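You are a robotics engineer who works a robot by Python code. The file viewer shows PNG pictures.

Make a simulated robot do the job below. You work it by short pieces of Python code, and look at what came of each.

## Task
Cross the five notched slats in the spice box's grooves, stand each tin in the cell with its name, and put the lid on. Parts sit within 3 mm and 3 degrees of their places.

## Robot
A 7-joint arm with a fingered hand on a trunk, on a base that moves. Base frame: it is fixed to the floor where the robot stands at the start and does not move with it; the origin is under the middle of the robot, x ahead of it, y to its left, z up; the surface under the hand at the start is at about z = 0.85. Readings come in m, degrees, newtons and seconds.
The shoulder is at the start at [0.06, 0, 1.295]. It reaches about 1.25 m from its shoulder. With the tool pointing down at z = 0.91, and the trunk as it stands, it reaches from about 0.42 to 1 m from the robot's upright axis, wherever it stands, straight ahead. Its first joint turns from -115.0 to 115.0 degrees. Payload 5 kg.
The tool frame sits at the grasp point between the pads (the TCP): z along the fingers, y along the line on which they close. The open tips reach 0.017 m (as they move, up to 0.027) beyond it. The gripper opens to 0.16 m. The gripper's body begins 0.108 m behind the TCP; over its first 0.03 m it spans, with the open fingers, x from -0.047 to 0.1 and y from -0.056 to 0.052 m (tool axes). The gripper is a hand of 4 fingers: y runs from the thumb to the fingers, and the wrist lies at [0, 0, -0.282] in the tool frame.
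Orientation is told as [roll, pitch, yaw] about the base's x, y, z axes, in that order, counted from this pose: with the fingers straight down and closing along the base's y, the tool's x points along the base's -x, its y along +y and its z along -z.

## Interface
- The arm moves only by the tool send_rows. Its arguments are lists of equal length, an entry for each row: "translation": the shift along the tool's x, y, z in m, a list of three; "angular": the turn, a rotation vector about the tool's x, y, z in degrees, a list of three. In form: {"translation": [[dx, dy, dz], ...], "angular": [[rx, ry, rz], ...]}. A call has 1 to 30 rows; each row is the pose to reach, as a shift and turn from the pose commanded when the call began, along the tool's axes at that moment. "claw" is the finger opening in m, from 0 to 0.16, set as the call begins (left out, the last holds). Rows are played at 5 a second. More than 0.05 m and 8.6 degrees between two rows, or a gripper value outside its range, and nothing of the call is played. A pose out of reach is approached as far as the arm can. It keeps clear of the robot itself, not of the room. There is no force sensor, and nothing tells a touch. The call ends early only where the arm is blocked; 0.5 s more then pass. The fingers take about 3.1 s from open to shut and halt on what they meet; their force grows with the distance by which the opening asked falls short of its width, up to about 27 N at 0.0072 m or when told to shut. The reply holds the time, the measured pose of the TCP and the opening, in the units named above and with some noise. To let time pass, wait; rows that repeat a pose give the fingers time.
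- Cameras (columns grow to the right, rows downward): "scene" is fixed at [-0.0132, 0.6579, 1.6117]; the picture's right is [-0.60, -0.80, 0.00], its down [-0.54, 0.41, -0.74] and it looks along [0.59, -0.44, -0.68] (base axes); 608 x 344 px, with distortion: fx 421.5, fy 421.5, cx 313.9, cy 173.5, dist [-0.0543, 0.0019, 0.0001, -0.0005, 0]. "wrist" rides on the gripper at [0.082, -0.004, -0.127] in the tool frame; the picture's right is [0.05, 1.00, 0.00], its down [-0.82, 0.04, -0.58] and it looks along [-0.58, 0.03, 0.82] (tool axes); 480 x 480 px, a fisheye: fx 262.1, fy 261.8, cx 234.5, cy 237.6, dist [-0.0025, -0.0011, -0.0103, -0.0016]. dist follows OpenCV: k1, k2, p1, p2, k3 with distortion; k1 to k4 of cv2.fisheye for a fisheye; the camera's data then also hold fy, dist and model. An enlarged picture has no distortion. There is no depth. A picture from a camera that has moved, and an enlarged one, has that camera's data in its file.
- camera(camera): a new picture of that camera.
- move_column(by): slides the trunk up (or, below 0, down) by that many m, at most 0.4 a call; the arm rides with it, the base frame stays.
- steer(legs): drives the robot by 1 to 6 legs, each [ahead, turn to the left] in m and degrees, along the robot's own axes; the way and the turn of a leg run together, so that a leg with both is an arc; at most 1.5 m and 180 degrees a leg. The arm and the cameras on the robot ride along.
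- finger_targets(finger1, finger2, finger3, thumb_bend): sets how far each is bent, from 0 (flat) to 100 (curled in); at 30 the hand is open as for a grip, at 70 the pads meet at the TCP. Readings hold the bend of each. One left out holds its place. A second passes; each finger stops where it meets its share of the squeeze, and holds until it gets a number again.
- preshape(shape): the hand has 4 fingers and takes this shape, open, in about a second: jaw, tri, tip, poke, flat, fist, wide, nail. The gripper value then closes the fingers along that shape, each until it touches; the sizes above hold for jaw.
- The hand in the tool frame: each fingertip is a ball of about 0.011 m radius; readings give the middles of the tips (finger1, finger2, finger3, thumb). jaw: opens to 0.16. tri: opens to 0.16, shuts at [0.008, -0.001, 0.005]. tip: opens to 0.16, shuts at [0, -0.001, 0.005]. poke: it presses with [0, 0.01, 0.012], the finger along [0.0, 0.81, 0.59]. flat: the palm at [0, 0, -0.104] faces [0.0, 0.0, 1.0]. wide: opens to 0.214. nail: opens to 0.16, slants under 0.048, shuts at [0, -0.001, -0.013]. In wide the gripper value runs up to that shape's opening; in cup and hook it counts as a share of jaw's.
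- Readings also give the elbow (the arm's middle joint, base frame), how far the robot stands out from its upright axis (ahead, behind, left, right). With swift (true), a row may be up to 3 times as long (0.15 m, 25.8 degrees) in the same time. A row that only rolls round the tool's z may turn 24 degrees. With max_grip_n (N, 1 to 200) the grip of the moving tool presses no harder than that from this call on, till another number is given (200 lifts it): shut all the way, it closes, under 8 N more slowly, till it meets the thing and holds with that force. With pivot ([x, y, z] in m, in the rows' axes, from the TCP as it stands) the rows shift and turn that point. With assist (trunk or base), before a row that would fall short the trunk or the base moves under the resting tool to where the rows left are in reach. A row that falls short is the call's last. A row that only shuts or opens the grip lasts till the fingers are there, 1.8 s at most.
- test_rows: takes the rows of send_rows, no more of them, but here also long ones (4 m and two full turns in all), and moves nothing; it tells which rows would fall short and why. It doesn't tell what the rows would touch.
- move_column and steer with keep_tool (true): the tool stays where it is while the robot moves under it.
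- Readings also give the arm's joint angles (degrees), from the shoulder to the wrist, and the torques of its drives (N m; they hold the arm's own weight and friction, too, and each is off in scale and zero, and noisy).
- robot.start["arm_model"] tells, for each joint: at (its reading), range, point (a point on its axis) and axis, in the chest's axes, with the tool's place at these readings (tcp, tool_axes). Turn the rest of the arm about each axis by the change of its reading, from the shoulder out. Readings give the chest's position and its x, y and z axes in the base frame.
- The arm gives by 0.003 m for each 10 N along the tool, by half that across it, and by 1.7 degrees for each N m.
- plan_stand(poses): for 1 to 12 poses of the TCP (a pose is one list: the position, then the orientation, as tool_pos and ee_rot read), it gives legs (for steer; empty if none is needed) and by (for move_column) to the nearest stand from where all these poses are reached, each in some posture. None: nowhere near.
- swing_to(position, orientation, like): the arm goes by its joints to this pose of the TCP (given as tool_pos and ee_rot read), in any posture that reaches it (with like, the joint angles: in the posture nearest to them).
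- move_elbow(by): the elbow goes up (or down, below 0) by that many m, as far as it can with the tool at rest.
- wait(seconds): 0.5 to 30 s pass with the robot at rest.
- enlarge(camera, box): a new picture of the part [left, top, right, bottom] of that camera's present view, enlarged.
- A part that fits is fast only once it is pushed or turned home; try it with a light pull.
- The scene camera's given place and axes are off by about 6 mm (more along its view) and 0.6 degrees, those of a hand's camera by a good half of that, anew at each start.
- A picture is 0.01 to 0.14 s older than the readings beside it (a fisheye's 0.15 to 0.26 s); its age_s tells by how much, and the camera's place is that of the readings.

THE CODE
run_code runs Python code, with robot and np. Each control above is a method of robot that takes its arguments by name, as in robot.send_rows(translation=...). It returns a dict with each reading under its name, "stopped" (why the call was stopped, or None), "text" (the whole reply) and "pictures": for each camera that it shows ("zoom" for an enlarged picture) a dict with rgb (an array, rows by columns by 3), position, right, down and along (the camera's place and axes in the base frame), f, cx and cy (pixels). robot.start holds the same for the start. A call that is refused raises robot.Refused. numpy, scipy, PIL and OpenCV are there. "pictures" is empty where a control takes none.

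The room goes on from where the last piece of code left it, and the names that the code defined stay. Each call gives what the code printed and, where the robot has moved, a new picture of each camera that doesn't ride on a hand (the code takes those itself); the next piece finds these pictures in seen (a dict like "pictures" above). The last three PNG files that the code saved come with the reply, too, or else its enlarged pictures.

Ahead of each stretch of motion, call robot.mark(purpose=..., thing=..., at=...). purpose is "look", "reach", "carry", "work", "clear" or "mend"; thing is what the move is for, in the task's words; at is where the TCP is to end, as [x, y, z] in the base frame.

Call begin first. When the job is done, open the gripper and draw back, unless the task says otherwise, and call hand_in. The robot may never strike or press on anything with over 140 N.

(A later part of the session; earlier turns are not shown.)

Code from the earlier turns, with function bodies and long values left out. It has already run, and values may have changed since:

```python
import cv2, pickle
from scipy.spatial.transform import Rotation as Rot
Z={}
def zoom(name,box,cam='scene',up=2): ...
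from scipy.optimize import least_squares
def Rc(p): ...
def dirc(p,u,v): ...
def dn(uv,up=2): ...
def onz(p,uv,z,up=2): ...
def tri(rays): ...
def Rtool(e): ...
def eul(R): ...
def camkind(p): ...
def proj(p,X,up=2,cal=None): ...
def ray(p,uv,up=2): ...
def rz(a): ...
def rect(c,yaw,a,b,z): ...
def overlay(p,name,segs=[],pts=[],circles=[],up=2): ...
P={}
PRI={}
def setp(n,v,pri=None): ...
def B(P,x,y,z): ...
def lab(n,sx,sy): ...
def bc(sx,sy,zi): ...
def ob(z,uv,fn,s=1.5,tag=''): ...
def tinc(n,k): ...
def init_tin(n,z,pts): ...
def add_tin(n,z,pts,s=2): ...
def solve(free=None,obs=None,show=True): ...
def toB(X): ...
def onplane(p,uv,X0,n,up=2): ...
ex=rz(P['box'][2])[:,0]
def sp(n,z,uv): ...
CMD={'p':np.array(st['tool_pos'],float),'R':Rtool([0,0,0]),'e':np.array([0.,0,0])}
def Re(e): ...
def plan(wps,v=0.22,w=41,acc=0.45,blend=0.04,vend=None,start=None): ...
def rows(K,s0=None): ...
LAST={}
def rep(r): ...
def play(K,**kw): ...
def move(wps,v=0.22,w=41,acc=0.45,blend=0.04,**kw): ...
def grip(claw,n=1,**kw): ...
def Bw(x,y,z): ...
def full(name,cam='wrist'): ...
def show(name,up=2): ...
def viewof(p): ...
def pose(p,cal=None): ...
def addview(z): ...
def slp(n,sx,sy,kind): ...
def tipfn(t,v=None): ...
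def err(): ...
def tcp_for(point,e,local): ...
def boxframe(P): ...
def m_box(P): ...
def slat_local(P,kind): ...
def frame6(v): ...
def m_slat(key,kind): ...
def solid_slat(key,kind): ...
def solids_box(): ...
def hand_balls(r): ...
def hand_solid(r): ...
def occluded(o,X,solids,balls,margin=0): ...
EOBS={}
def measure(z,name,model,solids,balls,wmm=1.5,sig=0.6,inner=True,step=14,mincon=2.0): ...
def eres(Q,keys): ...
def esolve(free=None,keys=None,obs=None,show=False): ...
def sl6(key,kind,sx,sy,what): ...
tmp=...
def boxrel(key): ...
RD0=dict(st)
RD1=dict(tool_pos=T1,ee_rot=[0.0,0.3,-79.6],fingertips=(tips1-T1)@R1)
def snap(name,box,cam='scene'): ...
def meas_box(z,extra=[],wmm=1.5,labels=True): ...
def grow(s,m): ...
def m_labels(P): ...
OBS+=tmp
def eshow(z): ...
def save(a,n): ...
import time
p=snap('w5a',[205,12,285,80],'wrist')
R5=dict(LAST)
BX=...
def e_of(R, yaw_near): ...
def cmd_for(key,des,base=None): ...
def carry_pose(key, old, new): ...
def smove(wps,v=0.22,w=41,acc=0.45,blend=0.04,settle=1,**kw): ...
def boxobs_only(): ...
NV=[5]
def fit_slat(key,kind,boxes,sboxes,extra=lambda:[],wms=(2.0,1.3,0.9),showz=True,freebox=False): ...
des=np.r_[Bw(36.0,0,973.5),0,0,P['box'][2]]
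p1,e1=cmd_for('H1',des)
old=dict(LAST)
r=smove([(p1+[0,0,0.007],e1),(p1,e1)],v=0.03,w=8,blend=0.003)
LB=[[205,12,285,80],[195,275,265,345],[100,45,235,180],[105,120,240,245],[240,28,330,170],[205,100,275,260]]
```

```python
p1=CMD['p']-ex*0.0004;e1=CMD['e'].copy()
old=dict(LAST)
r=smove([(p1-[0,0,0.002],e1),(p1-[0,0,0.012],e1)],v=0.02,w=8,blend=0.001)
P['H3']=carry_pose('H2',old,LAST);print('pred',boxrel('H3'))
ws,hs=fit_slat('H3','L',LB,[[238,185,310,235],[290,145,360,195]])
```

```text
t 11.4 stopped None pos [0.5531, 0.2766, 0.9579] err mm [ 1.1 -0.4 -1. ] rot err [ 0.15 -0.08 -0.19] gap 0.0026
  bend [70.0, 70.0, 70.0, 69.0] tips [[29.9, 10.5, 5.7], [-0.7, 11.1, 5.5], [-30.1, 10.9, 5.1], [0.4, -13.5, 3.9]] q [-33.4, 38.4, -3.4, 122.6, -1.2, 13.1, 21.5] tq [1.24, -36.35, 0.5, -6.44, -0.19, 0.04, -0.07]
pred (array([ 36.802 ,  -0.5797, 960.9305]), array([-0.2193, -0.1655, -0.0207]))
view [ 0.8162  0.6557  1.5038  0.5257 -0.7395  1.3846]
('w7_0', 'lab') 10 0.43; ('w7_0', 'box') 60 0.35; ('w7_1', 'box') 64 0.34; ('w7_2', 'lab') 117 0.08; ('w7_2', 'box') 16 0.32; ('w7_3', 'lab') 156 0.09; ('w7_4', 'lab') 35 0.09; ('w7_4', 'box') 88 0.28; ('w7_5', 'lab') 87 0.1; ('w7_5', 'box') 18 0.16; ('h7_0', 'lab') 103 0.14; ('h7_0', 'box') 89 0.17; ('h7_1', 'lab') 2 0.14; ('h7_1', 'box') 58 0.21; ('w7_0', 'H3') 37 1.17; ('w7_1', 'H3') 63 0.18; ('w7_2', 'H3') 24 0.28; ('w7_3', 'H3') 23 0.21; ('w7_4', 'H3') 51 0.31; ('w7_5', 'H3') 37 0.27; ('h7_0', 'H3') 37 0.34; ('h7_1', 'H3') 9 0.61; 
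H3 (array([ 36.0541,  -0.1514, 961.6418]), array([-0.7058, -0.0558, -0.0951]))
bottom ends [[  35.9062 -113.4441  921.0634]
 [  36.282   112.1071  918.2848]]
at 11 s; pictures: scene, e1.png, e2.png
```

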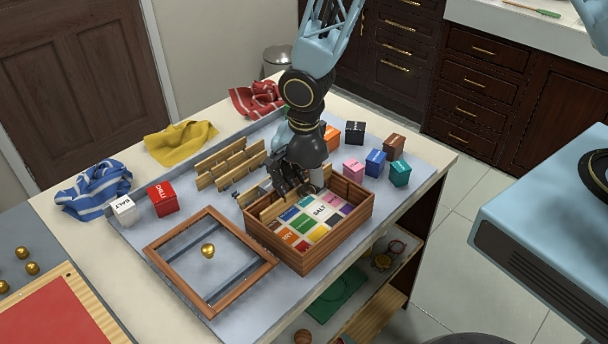

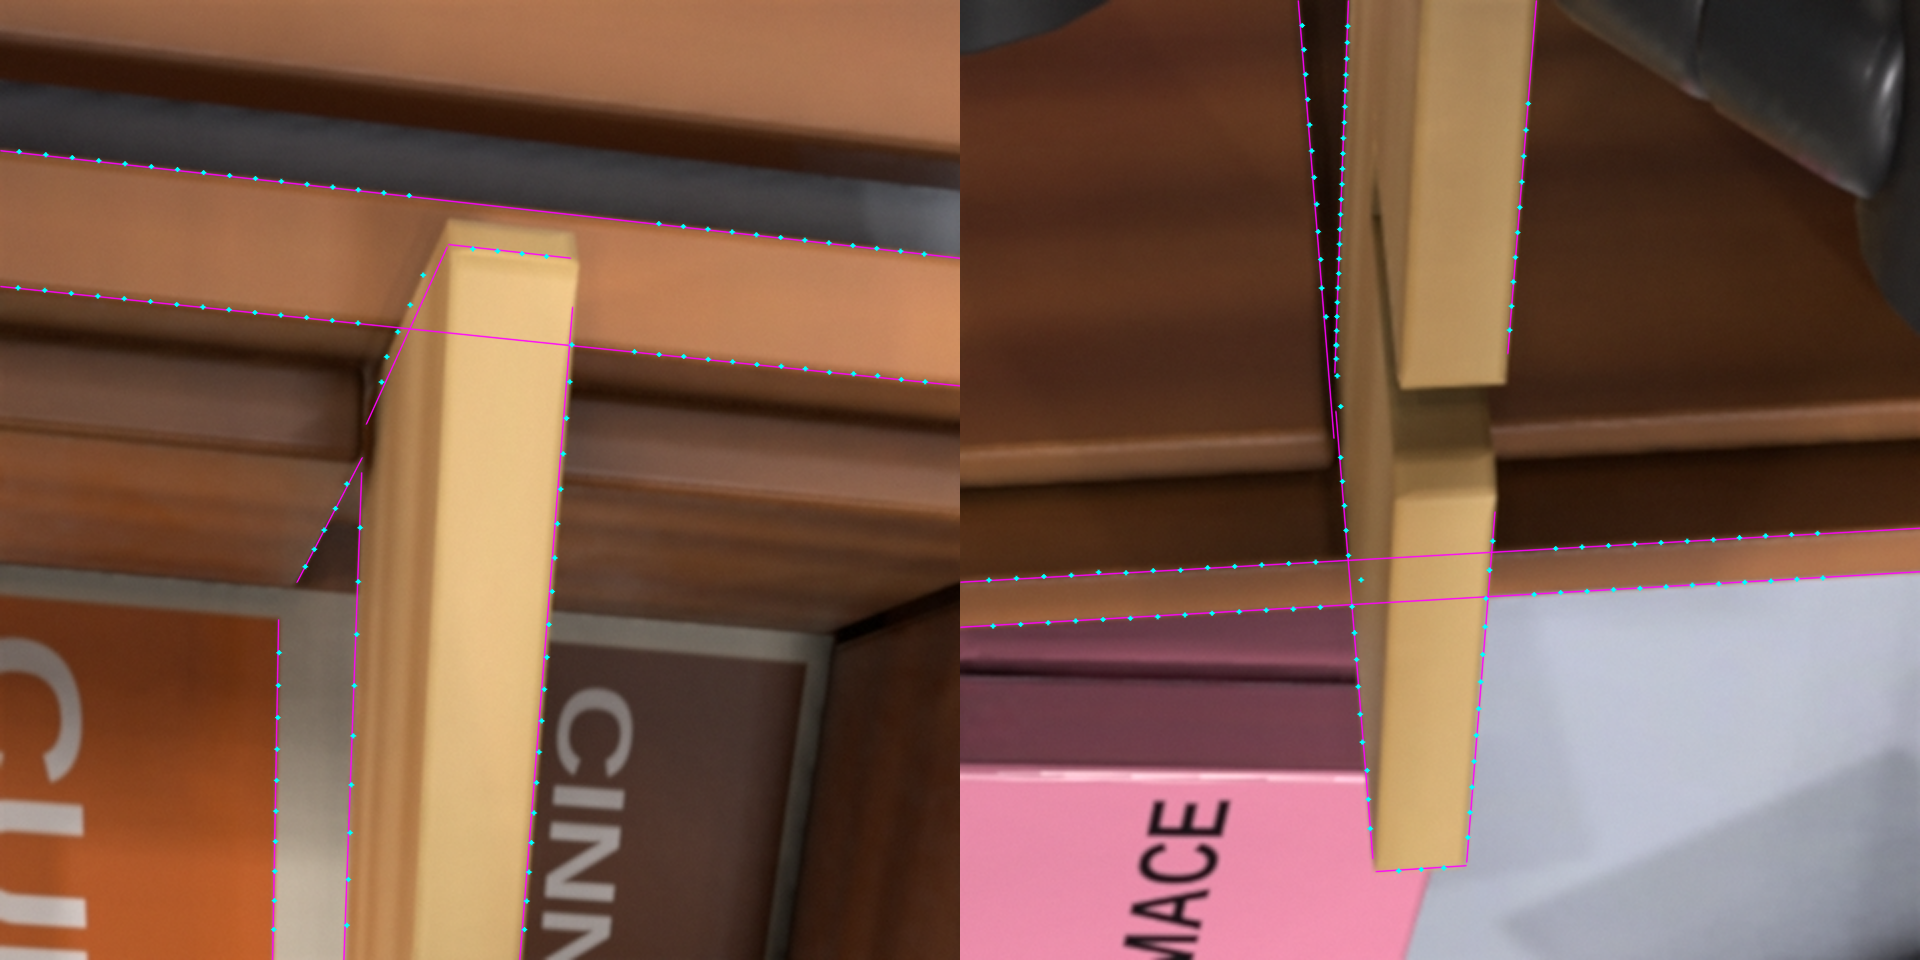

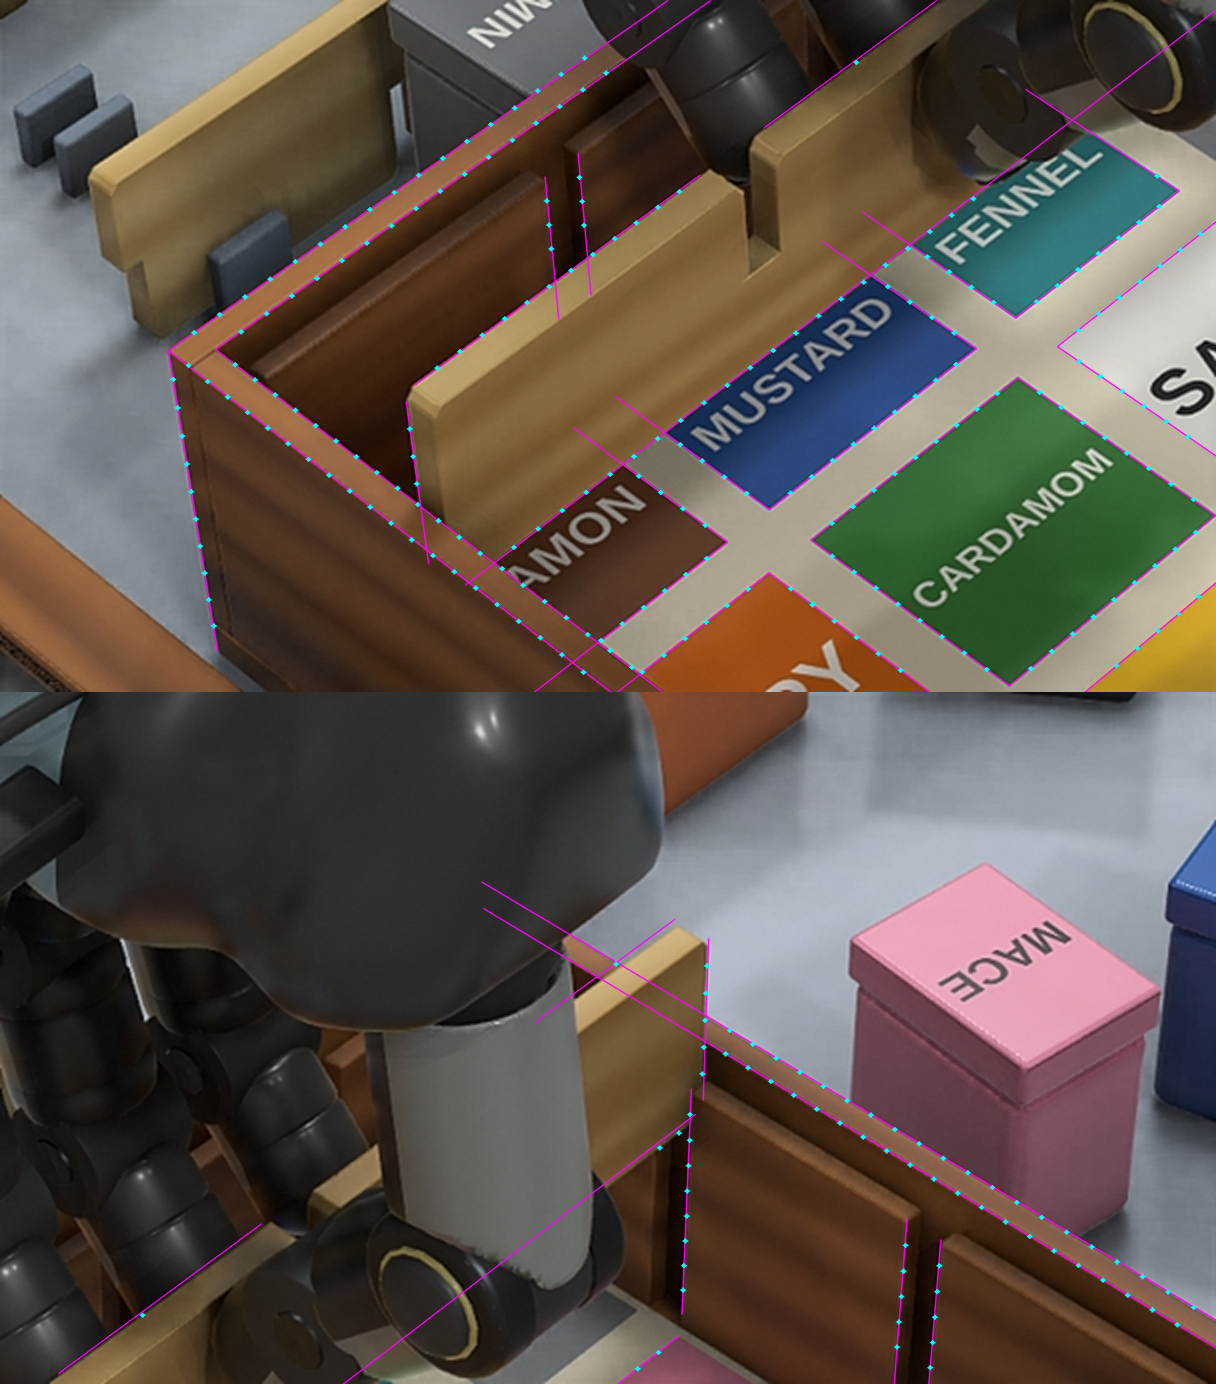

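```python
def ride(key,zold,znew):
    oa,Ra=pose(Z[zold]);ob_,Rb=pose(Z[znew]);D=Rb@Ra.T
    R,t=frame6(P[key]);R=D@R;t=ob_+D@(t-oa)
    yaw=P[key][5]+np.arctan2(D[1,0],D[0,0])
    return np.r_[t,least_squares(lambda a:Rot.from_matrix(frame6(np.r_[t,a])[0].T@R).as_rotvec(),[0,0,yaw]).x]
P['H3']=ride('H2','w6_0','w7_0');print(boxrel('H3'))
for k in [k for k in EOBS if k[1]=='H3']: EOBS.pop(k)
p1=CMD['p']-[0,0,0.0475];e1=CMD['e'].copy()
r=smove([(p1,e1)],v=0.045,acc=0.2)
zoom('w8a',[180,10,320,150],cam='wrist')
zoom('h8',[238,155,380,240])
```

```text
(array([ 35.8647,   0.2776, 962.8072]), array([-0.2467, -0.2301, -0.0377]))
t 13.1 stopped None pos [0.5516, 0.2775, 0.9109] err mm [-0.4  0.5 -0.5] rot err [ 0.05 -0.08 -0.19] gap 0.0026
  bend [70.0, 70.0, 70.0, 69.0] tips [[29.9, 10.5, 5.7], [-0.7, 11.1, 5.5], [-30.1, 10.9, 5.1], [0.4, -13.5, 3.9]] q [-33.3, 43.8, -3.3, 121.5, -0.9, 8.7, 21.6] tq [1.54, -37.48, 0.05, -5.61, -0.36, -0.06, -0.08]
w8a (480, 480, 3) 515.6 192.0 659.3 1.97 times; it has an f, cx and cy of its own
h8 (346, 608, 3) 1708.0 323.7 75.1 4.05 times; it has an f, cx and cy of its own
at 13 s; pictures: scene, w8a.png, h8.png
```

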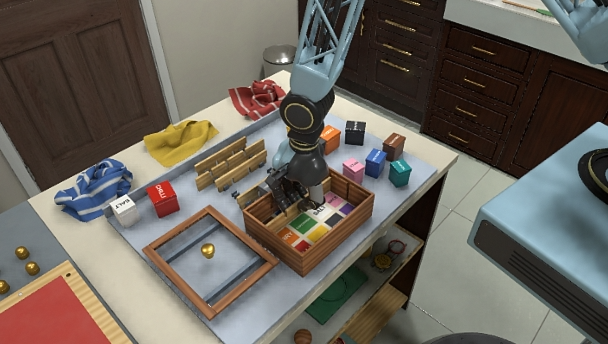

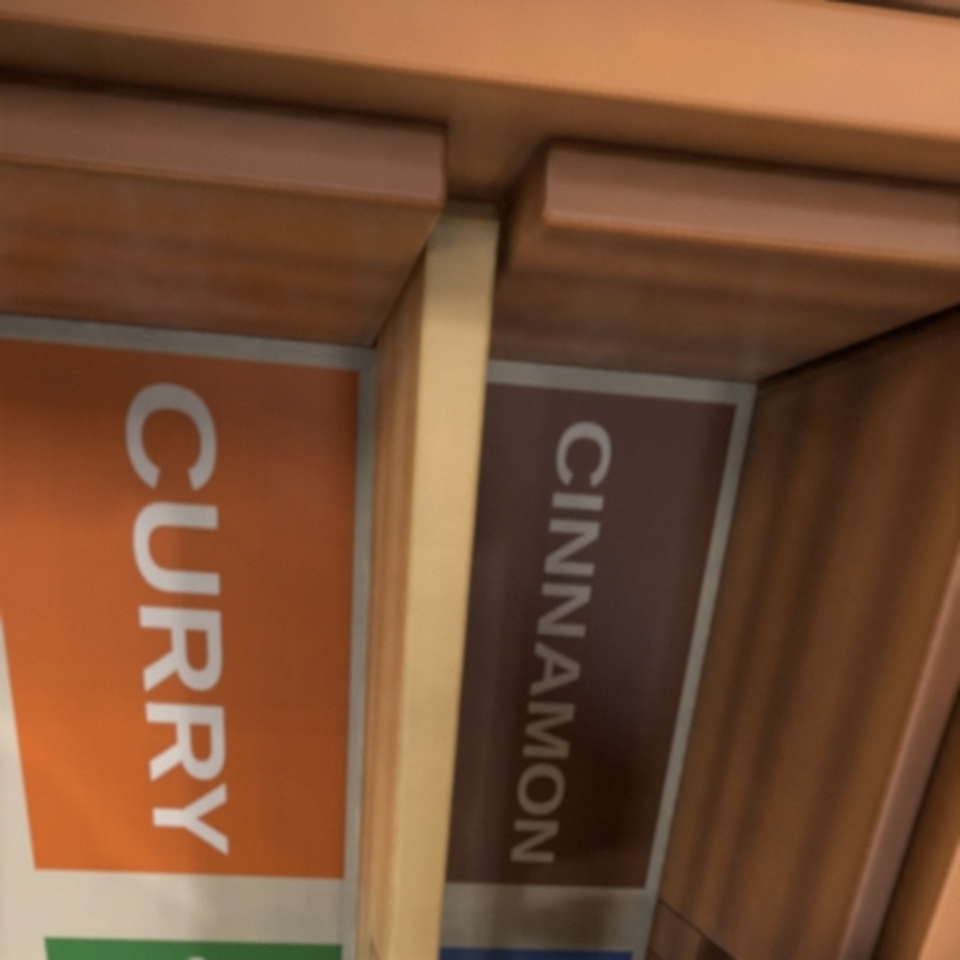

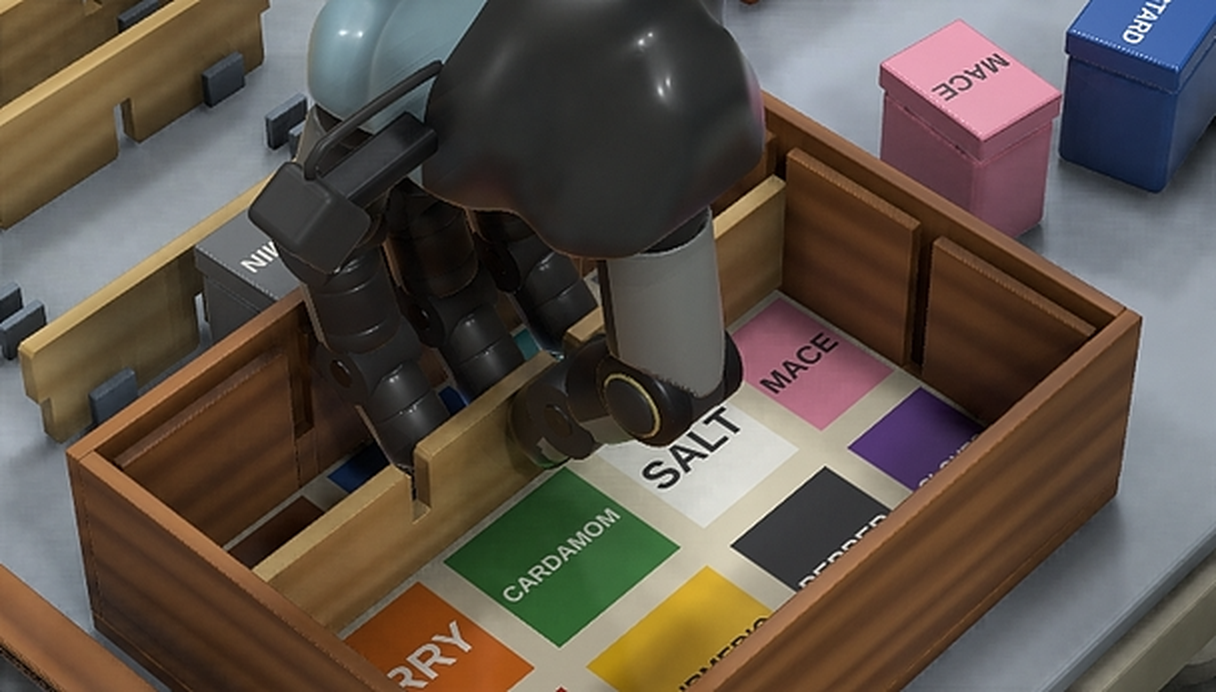

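```python
def tool_of(z):
    p=Z[z];rd=p['rd'];o,R=pose(p)
    c=P['wrist'];o0=np.array(p['position'])+p['_R']@c[:3];R0_=p['_R']@Rot.from_rotvec(c[3:]).as_matrix()
    # tool from the nominal mount
    Rt_=p['_R']@MR.T;Tt=np.array(p['position'])-Rt_@MT;D=R@R0_.T
    return o+D@(Tt-o0),D@Rt_
ms=[(Rtool(Z[z]['rd']['ee_rot']).T@(np.array(Z[z]['position'])-np.array(Z[z]['rd']['tool_pos'])),Rtool(Z[z]['rd']['ee_rot']).T@Rc(Z[z])) for z in ['wbox','w1c','w4a','w5a','w6_0','w7_0']]
print(np.array([m[0] for m in ms])*1000)
MT=np.mean([m[0] for m in ms],0);MR=Rot.from_matrix([m[1] for m in ms]).mean().as_matrix()
for z,k in [('w5a','H1'),('w6_0','H2')]:
    T,R=tool_of(z);Rs,ts=frame6(P[k]);print('in hand: top',(ts-T)@R*1000,'contact',(ts+Rs@[0,0,-0.007]-T)@R*1000,'up',Rs[:,2]@R,'tool-read',(T-Z[z]['rd']['tool_pos'])*1000)
robot.mark(purpose='clear',thing='long notched slat',at=list(map(float,CMD['p']+[0,0,0.06])))
r=grip(0.012,2)
yb=np.degrees(P['box'][2]);e=np.array([-4,0,yb-90.])
des=tcp_for(np.r_[P['L2'][:2],P['sd'][0]-0.0065],e,[0,0,0.005])
robot.mark(purpose='reach',thing='second long notched slat',at=list(map(float,des)))
p0=CMD['p'].copy()
r=smove([([p0[0],p0[1],0.985],CMD['e']),([des[0],des[1],0.985],e),(des+[0,0,0.028],e)],v=0.2,blend=[(0.03,0.05),(0.06,0.04)])
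zoom('w9a',[150,110,330,290],cam='wrist')
zoom('h9',[238,155,380,240])
```

```text
[[  81.9      -3.1803 -125.9057]
 [  82.6643   -3.6562 -125.2689]
 [  83.322    -4.2642 -126.7512]
 [  83.5244   -4.1731 -126.601 ]
 [  82.3747   -4.5192 -126.1784]
 [  82.9982   -4.7393 -126.9774]]
in hand: top [-0.613   0.5962 -2.8784] contact [-0.6056 -0.1614  4.0805] up [-0.0011  0.1082 -0.9941] tool-read [ 0.7033  0.7018 -0.2309]
in hand: top [-0.5095  0.6035 -2.6949] contact [-0.5168 -0.1577  4.2636] up [ 0.001   0.1087 -0.9941] tool-read [1.504  0.1423 0.2863]
t 14.8 stopped None pos [0.5511, 0.2766, 0.9101] err mm [-0.9 -0.4 -1.3] rot err [ 0.05 -0.08 -0.19] gap 0.011
  bend [68.0, 68.0, 67.0, 67.0] tips [[29.7, 15.3, 5.5], [-0.9, 15.7, 5.1], [-30.3, 16.3, 5.4], [-0.2, -17.8, 4.1]] q [-33.4, 43.8, -3.3, 121.6, -0.9, 8.6, 21.6] tq [0.48, -38.93, -0.01, -8.04, -0.13, -0.58, 0.0]
t 17.7 stopped None pos [0.7954, 0.3203, 0.932] err mm [0.1 0.2 1. ] rot err [-0.1   0.01 -0.17] gap 0.0115
  bend [67.0, 67.0, 67.0, 67.0] tips [[30.1, 15.9, 6.6], [-0.9, 15.7, 5.1], [-30.0, 17.6, 7.5], [0.4, -18.5, 4.0]] q [-24.1, 57.4, -0.5, 80.9, -0.8, 37.7, 14.1] tq [0.31, -48.61, 1.81, -12.11, -0.14, 0.18, -0.01]
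w9a (480, 480, 3) 612.5 223.8 346.0 2.34 times; it has an f, cx and cy of its own
h9 (346, 608, 3) 1708.0 323.7 75.1 4.05 times; it has an f, cx and cy of its own
at 18 s; pictures: scene, w9a.png, h9.png
```

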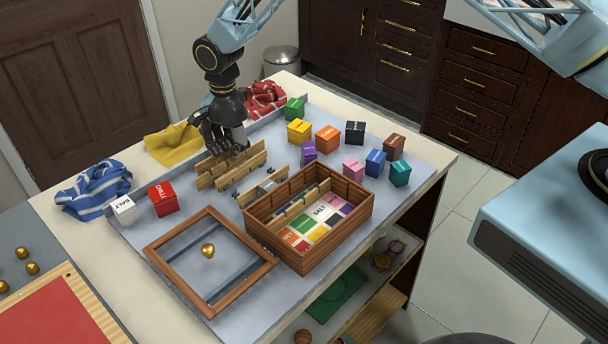

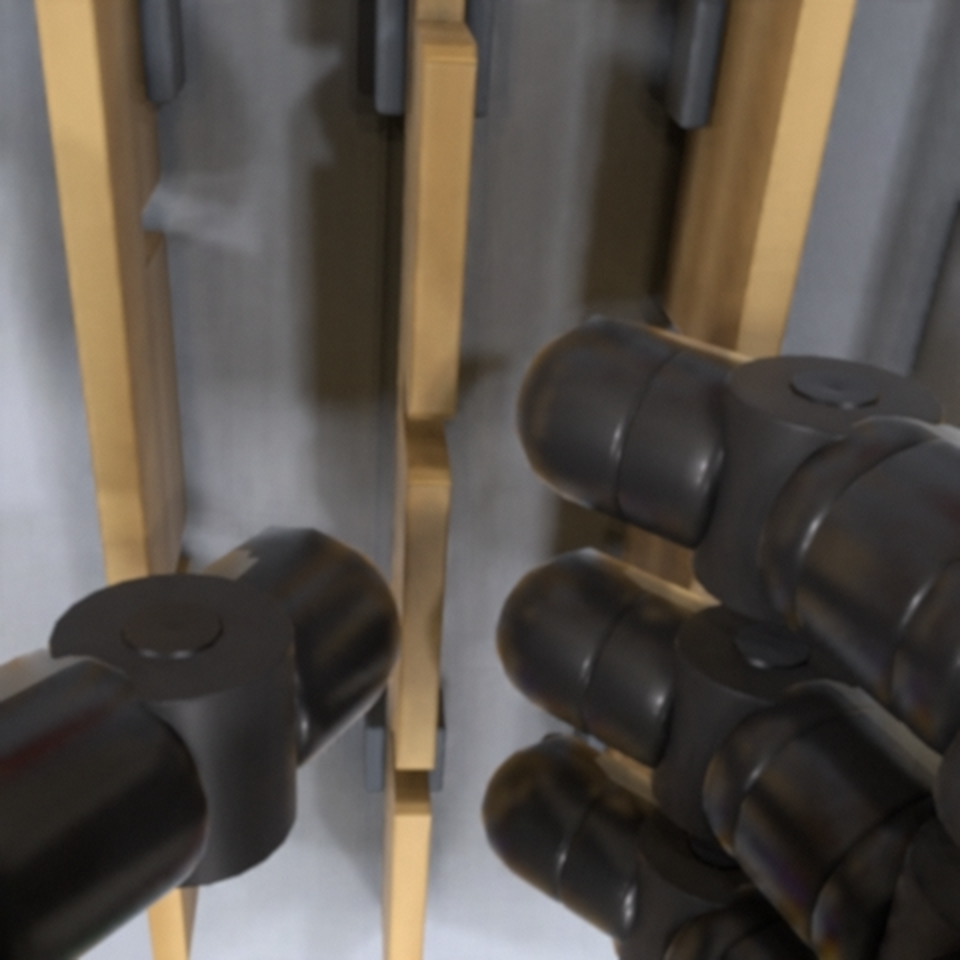

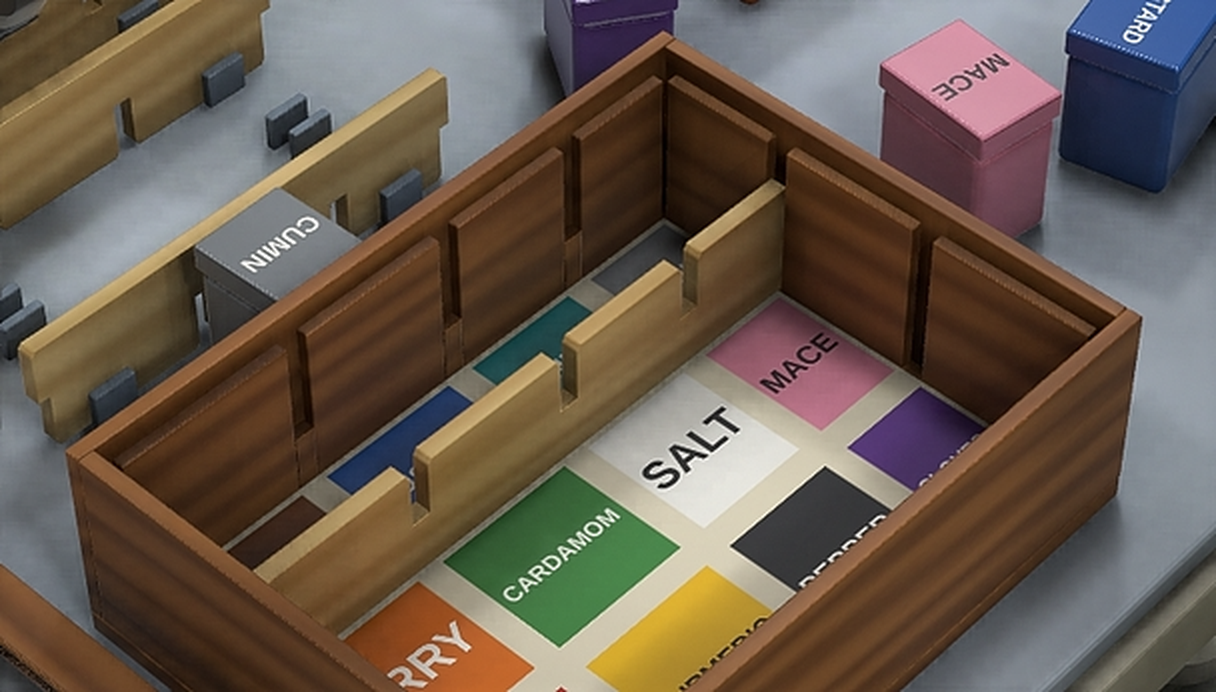

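```python
KIND={'S1':'S','S2':'S','S3':'S','L1':'L','L2':'L'};FLIP={'S1':1,'S2':0,'S3':1,'L1':0,'L2':1}
for n in KIND: setp('R'+n,np.r_[P[n][:2],P['sd'][0],0,0,P[n][2]+np.pi*FLIP[n]])
def rack_solids(names): return [solid_slat('R'+n,KIND[n]) for n in names]
def tin_solid(n):
    return (rz(P[n][2]),np.r_[P[n][:2],(P['tinz'][0]+P['boxd'][3])/2],np.array([P[n][3]/2,P[n][4]/2,(P['tinz'][0]-P['boxd'][3])/2]))
def holders():
    R,t=boxframe(P);return [(R,t+R@[x/1000,s*y,P['boxd'][3]+0.008],np.array([0.010,0.011,0.010])) for n,x in zip(['S1','L1','S2','L2','S3'],[155.4,197.7,239.8,281.9,324.1]) for s in(-1,1) for y in [0.0555 if n[0]=='S' else 0.062]]
Z['w9a']['rd']=dict(LAST)
snap('w9b',[170,15,310,155],'wrist');snap('w9c',[170,240,300,350],'wrist');snap('w9d',[60,60,200,260],'wrist');snap('w9e',[290,40,420,200],'wrist')
v9=addview('w9a')
for z in ['sA','sB']: Z[z]['rd']=RD0
for z in ['w1a','w1b','w1e']: Z[z]['rd']=RD1
allr=list(KIND)
for wm in [1.6,1.1,0.8]:
    for z in ['sA','sB','w1a','w1b','w1e','w9a','w9b','w9c','w9d','w9e']:
        names=[n for n in allr if not(z[:2]=='w9' and n=='L1')]
        for n in names: measure(z,'R'+n,m_slat('R'+n,KIND[n]),rack_solids(names)+solids_box()+[grow(tin_solid('CUMIN'),0.001)]+holders(),hand_balls(Z[z]['rd']),wm,inner=False)
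    esolve(['R'+n for n in allr]+[v9,'v1','sh2'],[k for k in EOBS if k[1][0]=='R' or k[0]=='w1c'],[])
for n in allr: print(n,boxrel('R'+n))
print(P[v9]*1000,P['v1']*1000,P['sh2'])
T,R=tool_of('w9a');Rs,ts=frame6(P['RL2']);print('tool-cmd',(T-CMD['p'])*1000,Rot.from_matrix(CMD['R'].T@R).as_rotvec(degrees=True),'slat top in tool',(ts-T)@R*1000)
save(np.hstack([eshow('w9a'),eshow('w9b')]),'e1');save(np.vstack([eshow('sA'),eshow('sB')]),'e2')
```

```text
S1 (array([155.1757,   0.104 , 904.488 ]), array([ -0.0183,   0.1407, 179.9898]))
S2 (array([239.2882,   0.1821, 904.6173]), array([-0.06  , -0.3862, -0.0475]))
S3 (array([323.1264,   0.2623, 904.76  ]), array([  0.2814,   1.9818, 179.7759]))
L1 (array([197.2281,   0.0322, 904.5192]), array([-0.0226,  0.0197,  0.0268]))
L2 (array([281.2611,   0.094 , 904.7027]), array([ -0.0077,   0.311 , 180.0354]))
[ 0.4948  0.7144  0.5796  0.3185 -0.0842  0.2573] [-0.3482  0.2442  0.5717 -1.2027  0.9276 -0.027 ] [0.0041]
tool-cmd [ 1.8954  0.3524 -0.5164] [-0.0726 -0.0519 -0.2368] slat top in tool [ 0.3279 -3.5552 25.6159]
at 18 s; pictures: e1.png, e2.png
```

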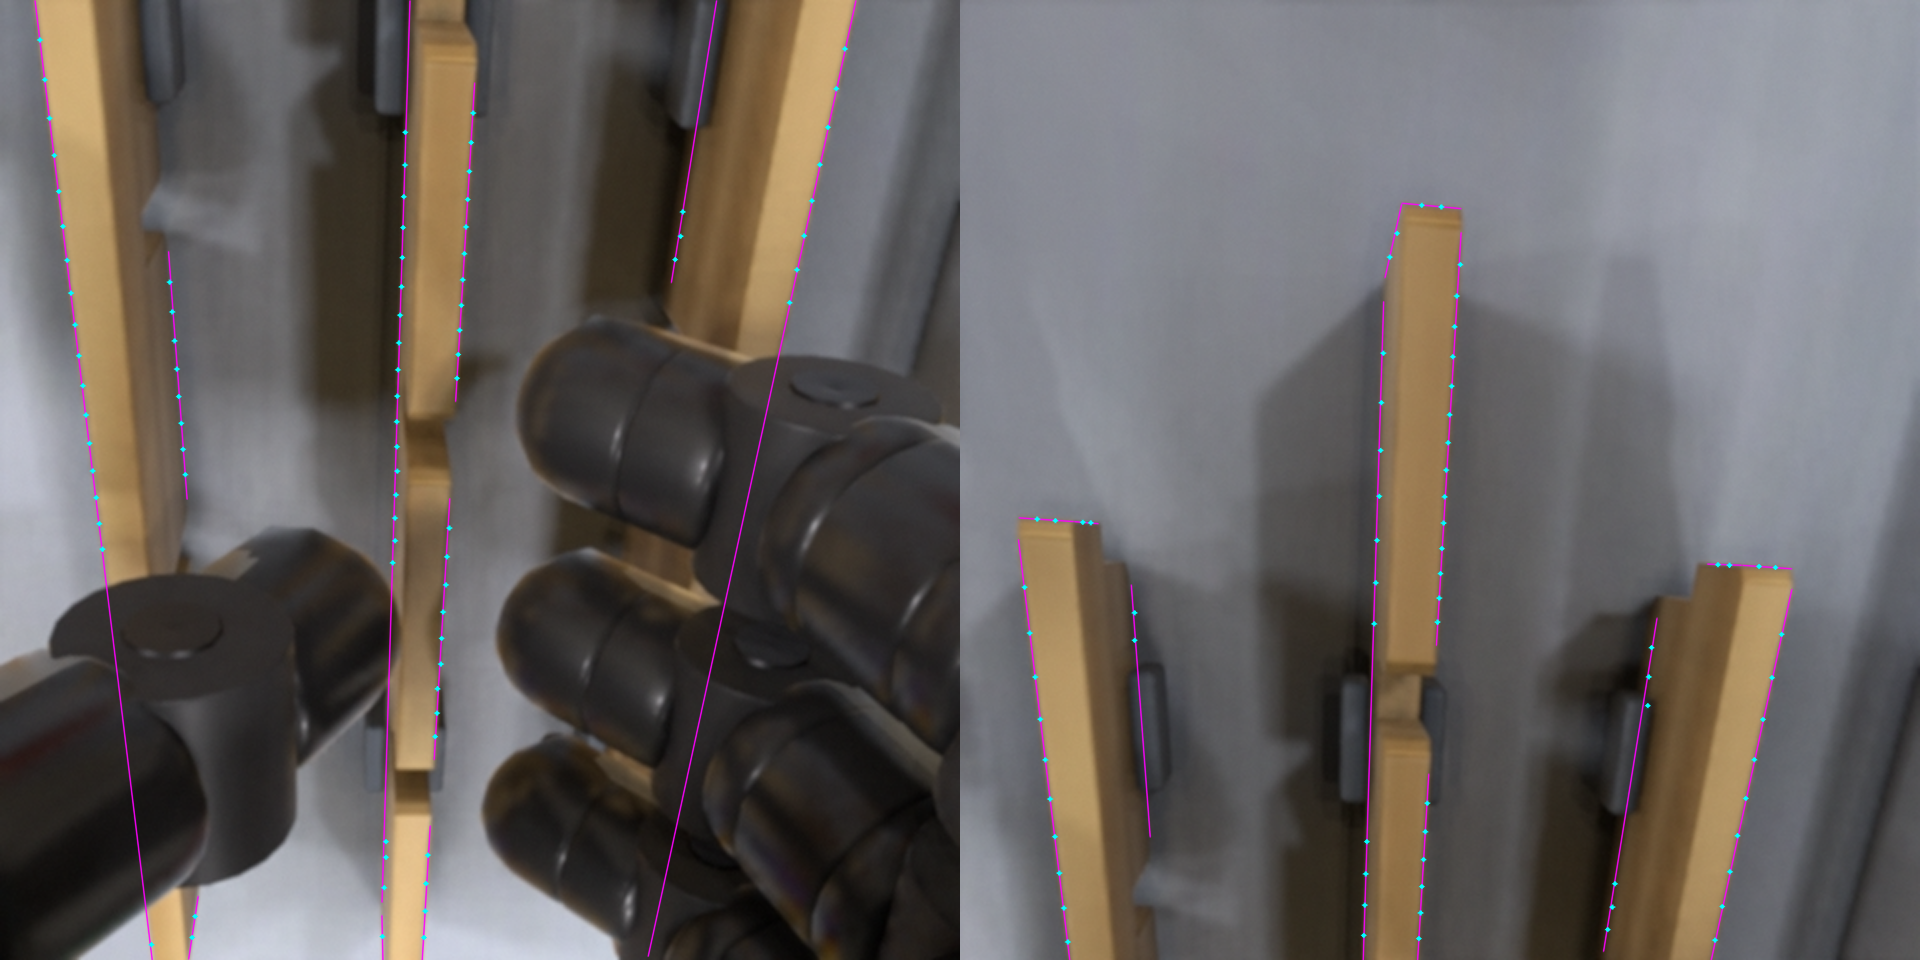

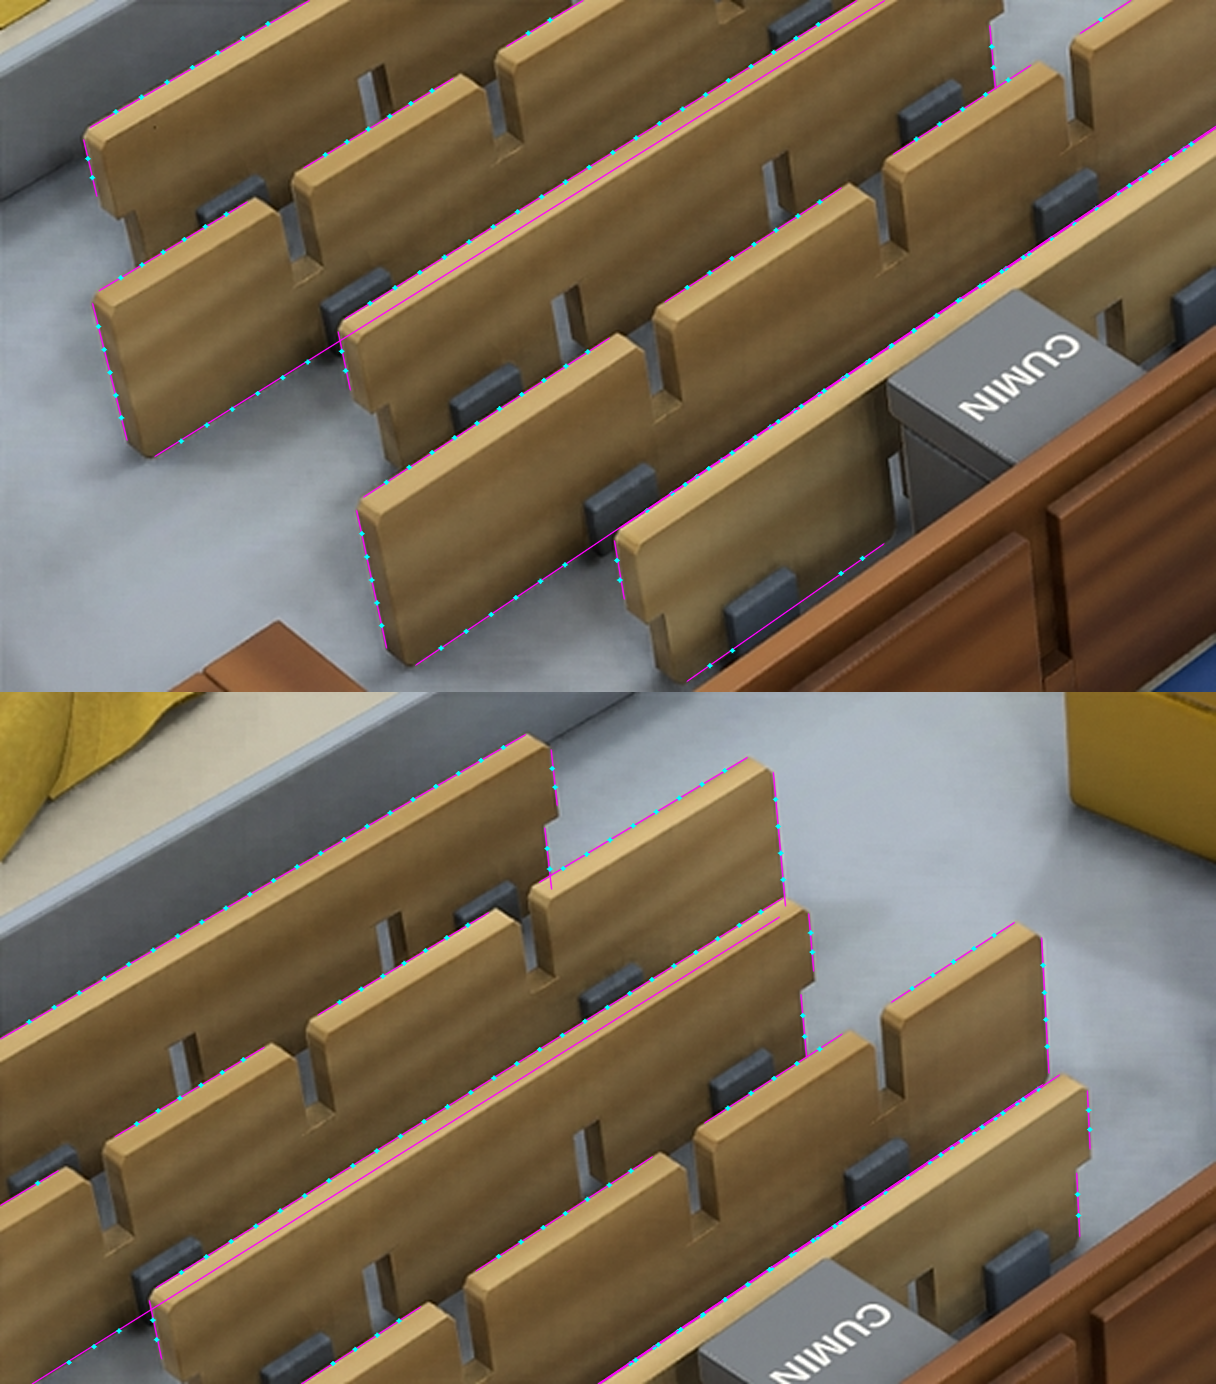

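```python
CMD['e']=CMD['e']+[0,0,0.18];CMD['R']=Re(CMD['e'])
yb=np.degrees(P['box'][2]);ex=rz(P['box'][2])[:,0];ey=rz(P['box'][2])[:,1]
e=np.array([-4,0,yb-90.]);p1=CMD['p']-ex*0.00175-[0,0,0.0275]
r=smove([(p1+[0,0,0.015],e),(p1,e)],v=0.06,blend=0.008,settle=0)
snap('w10a',[150,130,330,310],'wrist')
r=grip(0.0,3,max_grip_n=15)
snap('w10b',[150,130,330,310],'wrist')
save(np.hstack([cv2.resize(Z[z]['rgb'],None,fx=1.5,fy=1.5) for z in ['w10a','w10b']]),'e1')
```

```text
t 18.9 stopped None pos [0.7933, 0.3197, 0.9019] err mm [-0.3 -0.1 -1.6] rot err [ 0.   -0.13  0.43] gap 0.0115
  bend [67.0, 67.0, 67.0, 67.0] tips [[30.1, 15.9, 6.6], [-0.9, 15.7, 5.1], [-30.0, 17.6, 7.5], [0.4, -18.5, 4.0]] q [-24.2, 59.6, -0.6, 80.6, -0.7, 35.8, 14.6] tq [1.43, -48.58, 0.82, -11.3, -0.22, 0.12, -0.03]
t 20.4 stopped None pos [0.7934, 0.3197, 0.902] err mm [-0.2 -0.1 -1.5] rot err [ 0.   -0.12  0.33] gap 0.0016
  bend [70.0, 70.0, 70.0, 69.0] tips [[30.0, 9.8, 6.1], [0.3, 11.0, 5.8], [-30.0, 11.9, 7.4], [0.0, -14.2, 3.7]] q [-24.3, 59.6, -0.7, 80.6, -0.7, 35.8, 14.6] tq [-0.1, -49.07, 1.47, -10.43, -0.14, 0.6, -0.03]
at 20 s; pictures: scene, e1.png
```

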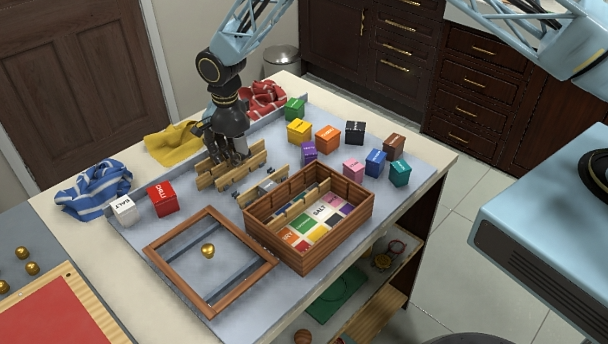

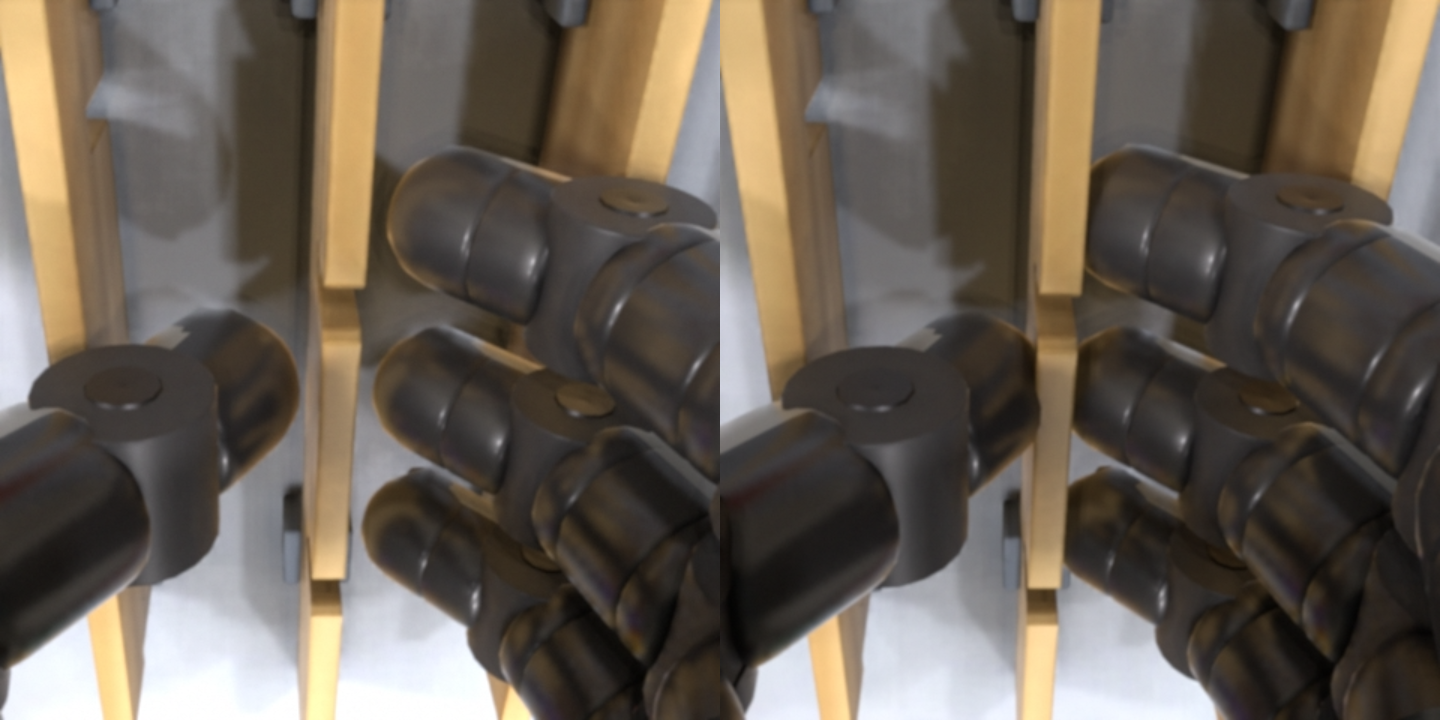

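```python
p0=CMD['p'].copy(); e0=CMD['e'].copy(); e=np.array([-4,0,yb+90.])
hov=tcp_for(Bw(-20.1,0,983),e,[0,-0.0003,-0.0035])
print(robot.test_rows(**rows(plan([([p0[0],p0[1],1.0],e0),([hov[0],hov[1],1.0],e),(hov,e),(hov-[0,0,0.07],e)],v=0.3,w=70)))['text'])
robot.mark(purpose='carry',thing='second long notched slat',at=[float(hov[0]),float(hov[1]),0.911])
r=smove([([p0[0],p0[1],1.0],e0),([hov[0],hov[1],1.0],e),(hov,e)],v=0.2,w=42,acc=0.35,blend=[(0.04,0.03),(0.02,0.015)])
full('W11');show('W11')
zoom('h11',[240,150,385,265])
```

```text
every row is in reach
fingertips at the last pose, as now bent (base frame): [[0.493, 0.236, 0.904], [0.487, 0.266, 0.904], [0.482, 0.295, 0.903], [0.512, 0.27, 0.904]]
t 26.1 stopped None pos [0.4978, 0.2669, 0.979] err mm [-0.6  0.2 -0.5] rot err [ 0.1  -0.    0.03] gap 0.0018
  bend [70.0, 70.0, 70.0, 69.0] tips [[29.8, 11.0, 6.6], [0.3, 11.0, 5.8], [-30.0, 10.2, 6.8], [0.0, -14.2, 3.7]] q [3.9, 44.5, 41.8, 123.4, -50.2, 35.5, -115.3] tq [0.58, -34.25, 8.52, -5.43, -0.02, 0.4, -0.16]
h11 (346, 608, 3) 1262.4 308.1 70.3 3.00 times; it has an f, cx and cy of its own
at 26 s; pictures: scene, W11.png, h11.png
```

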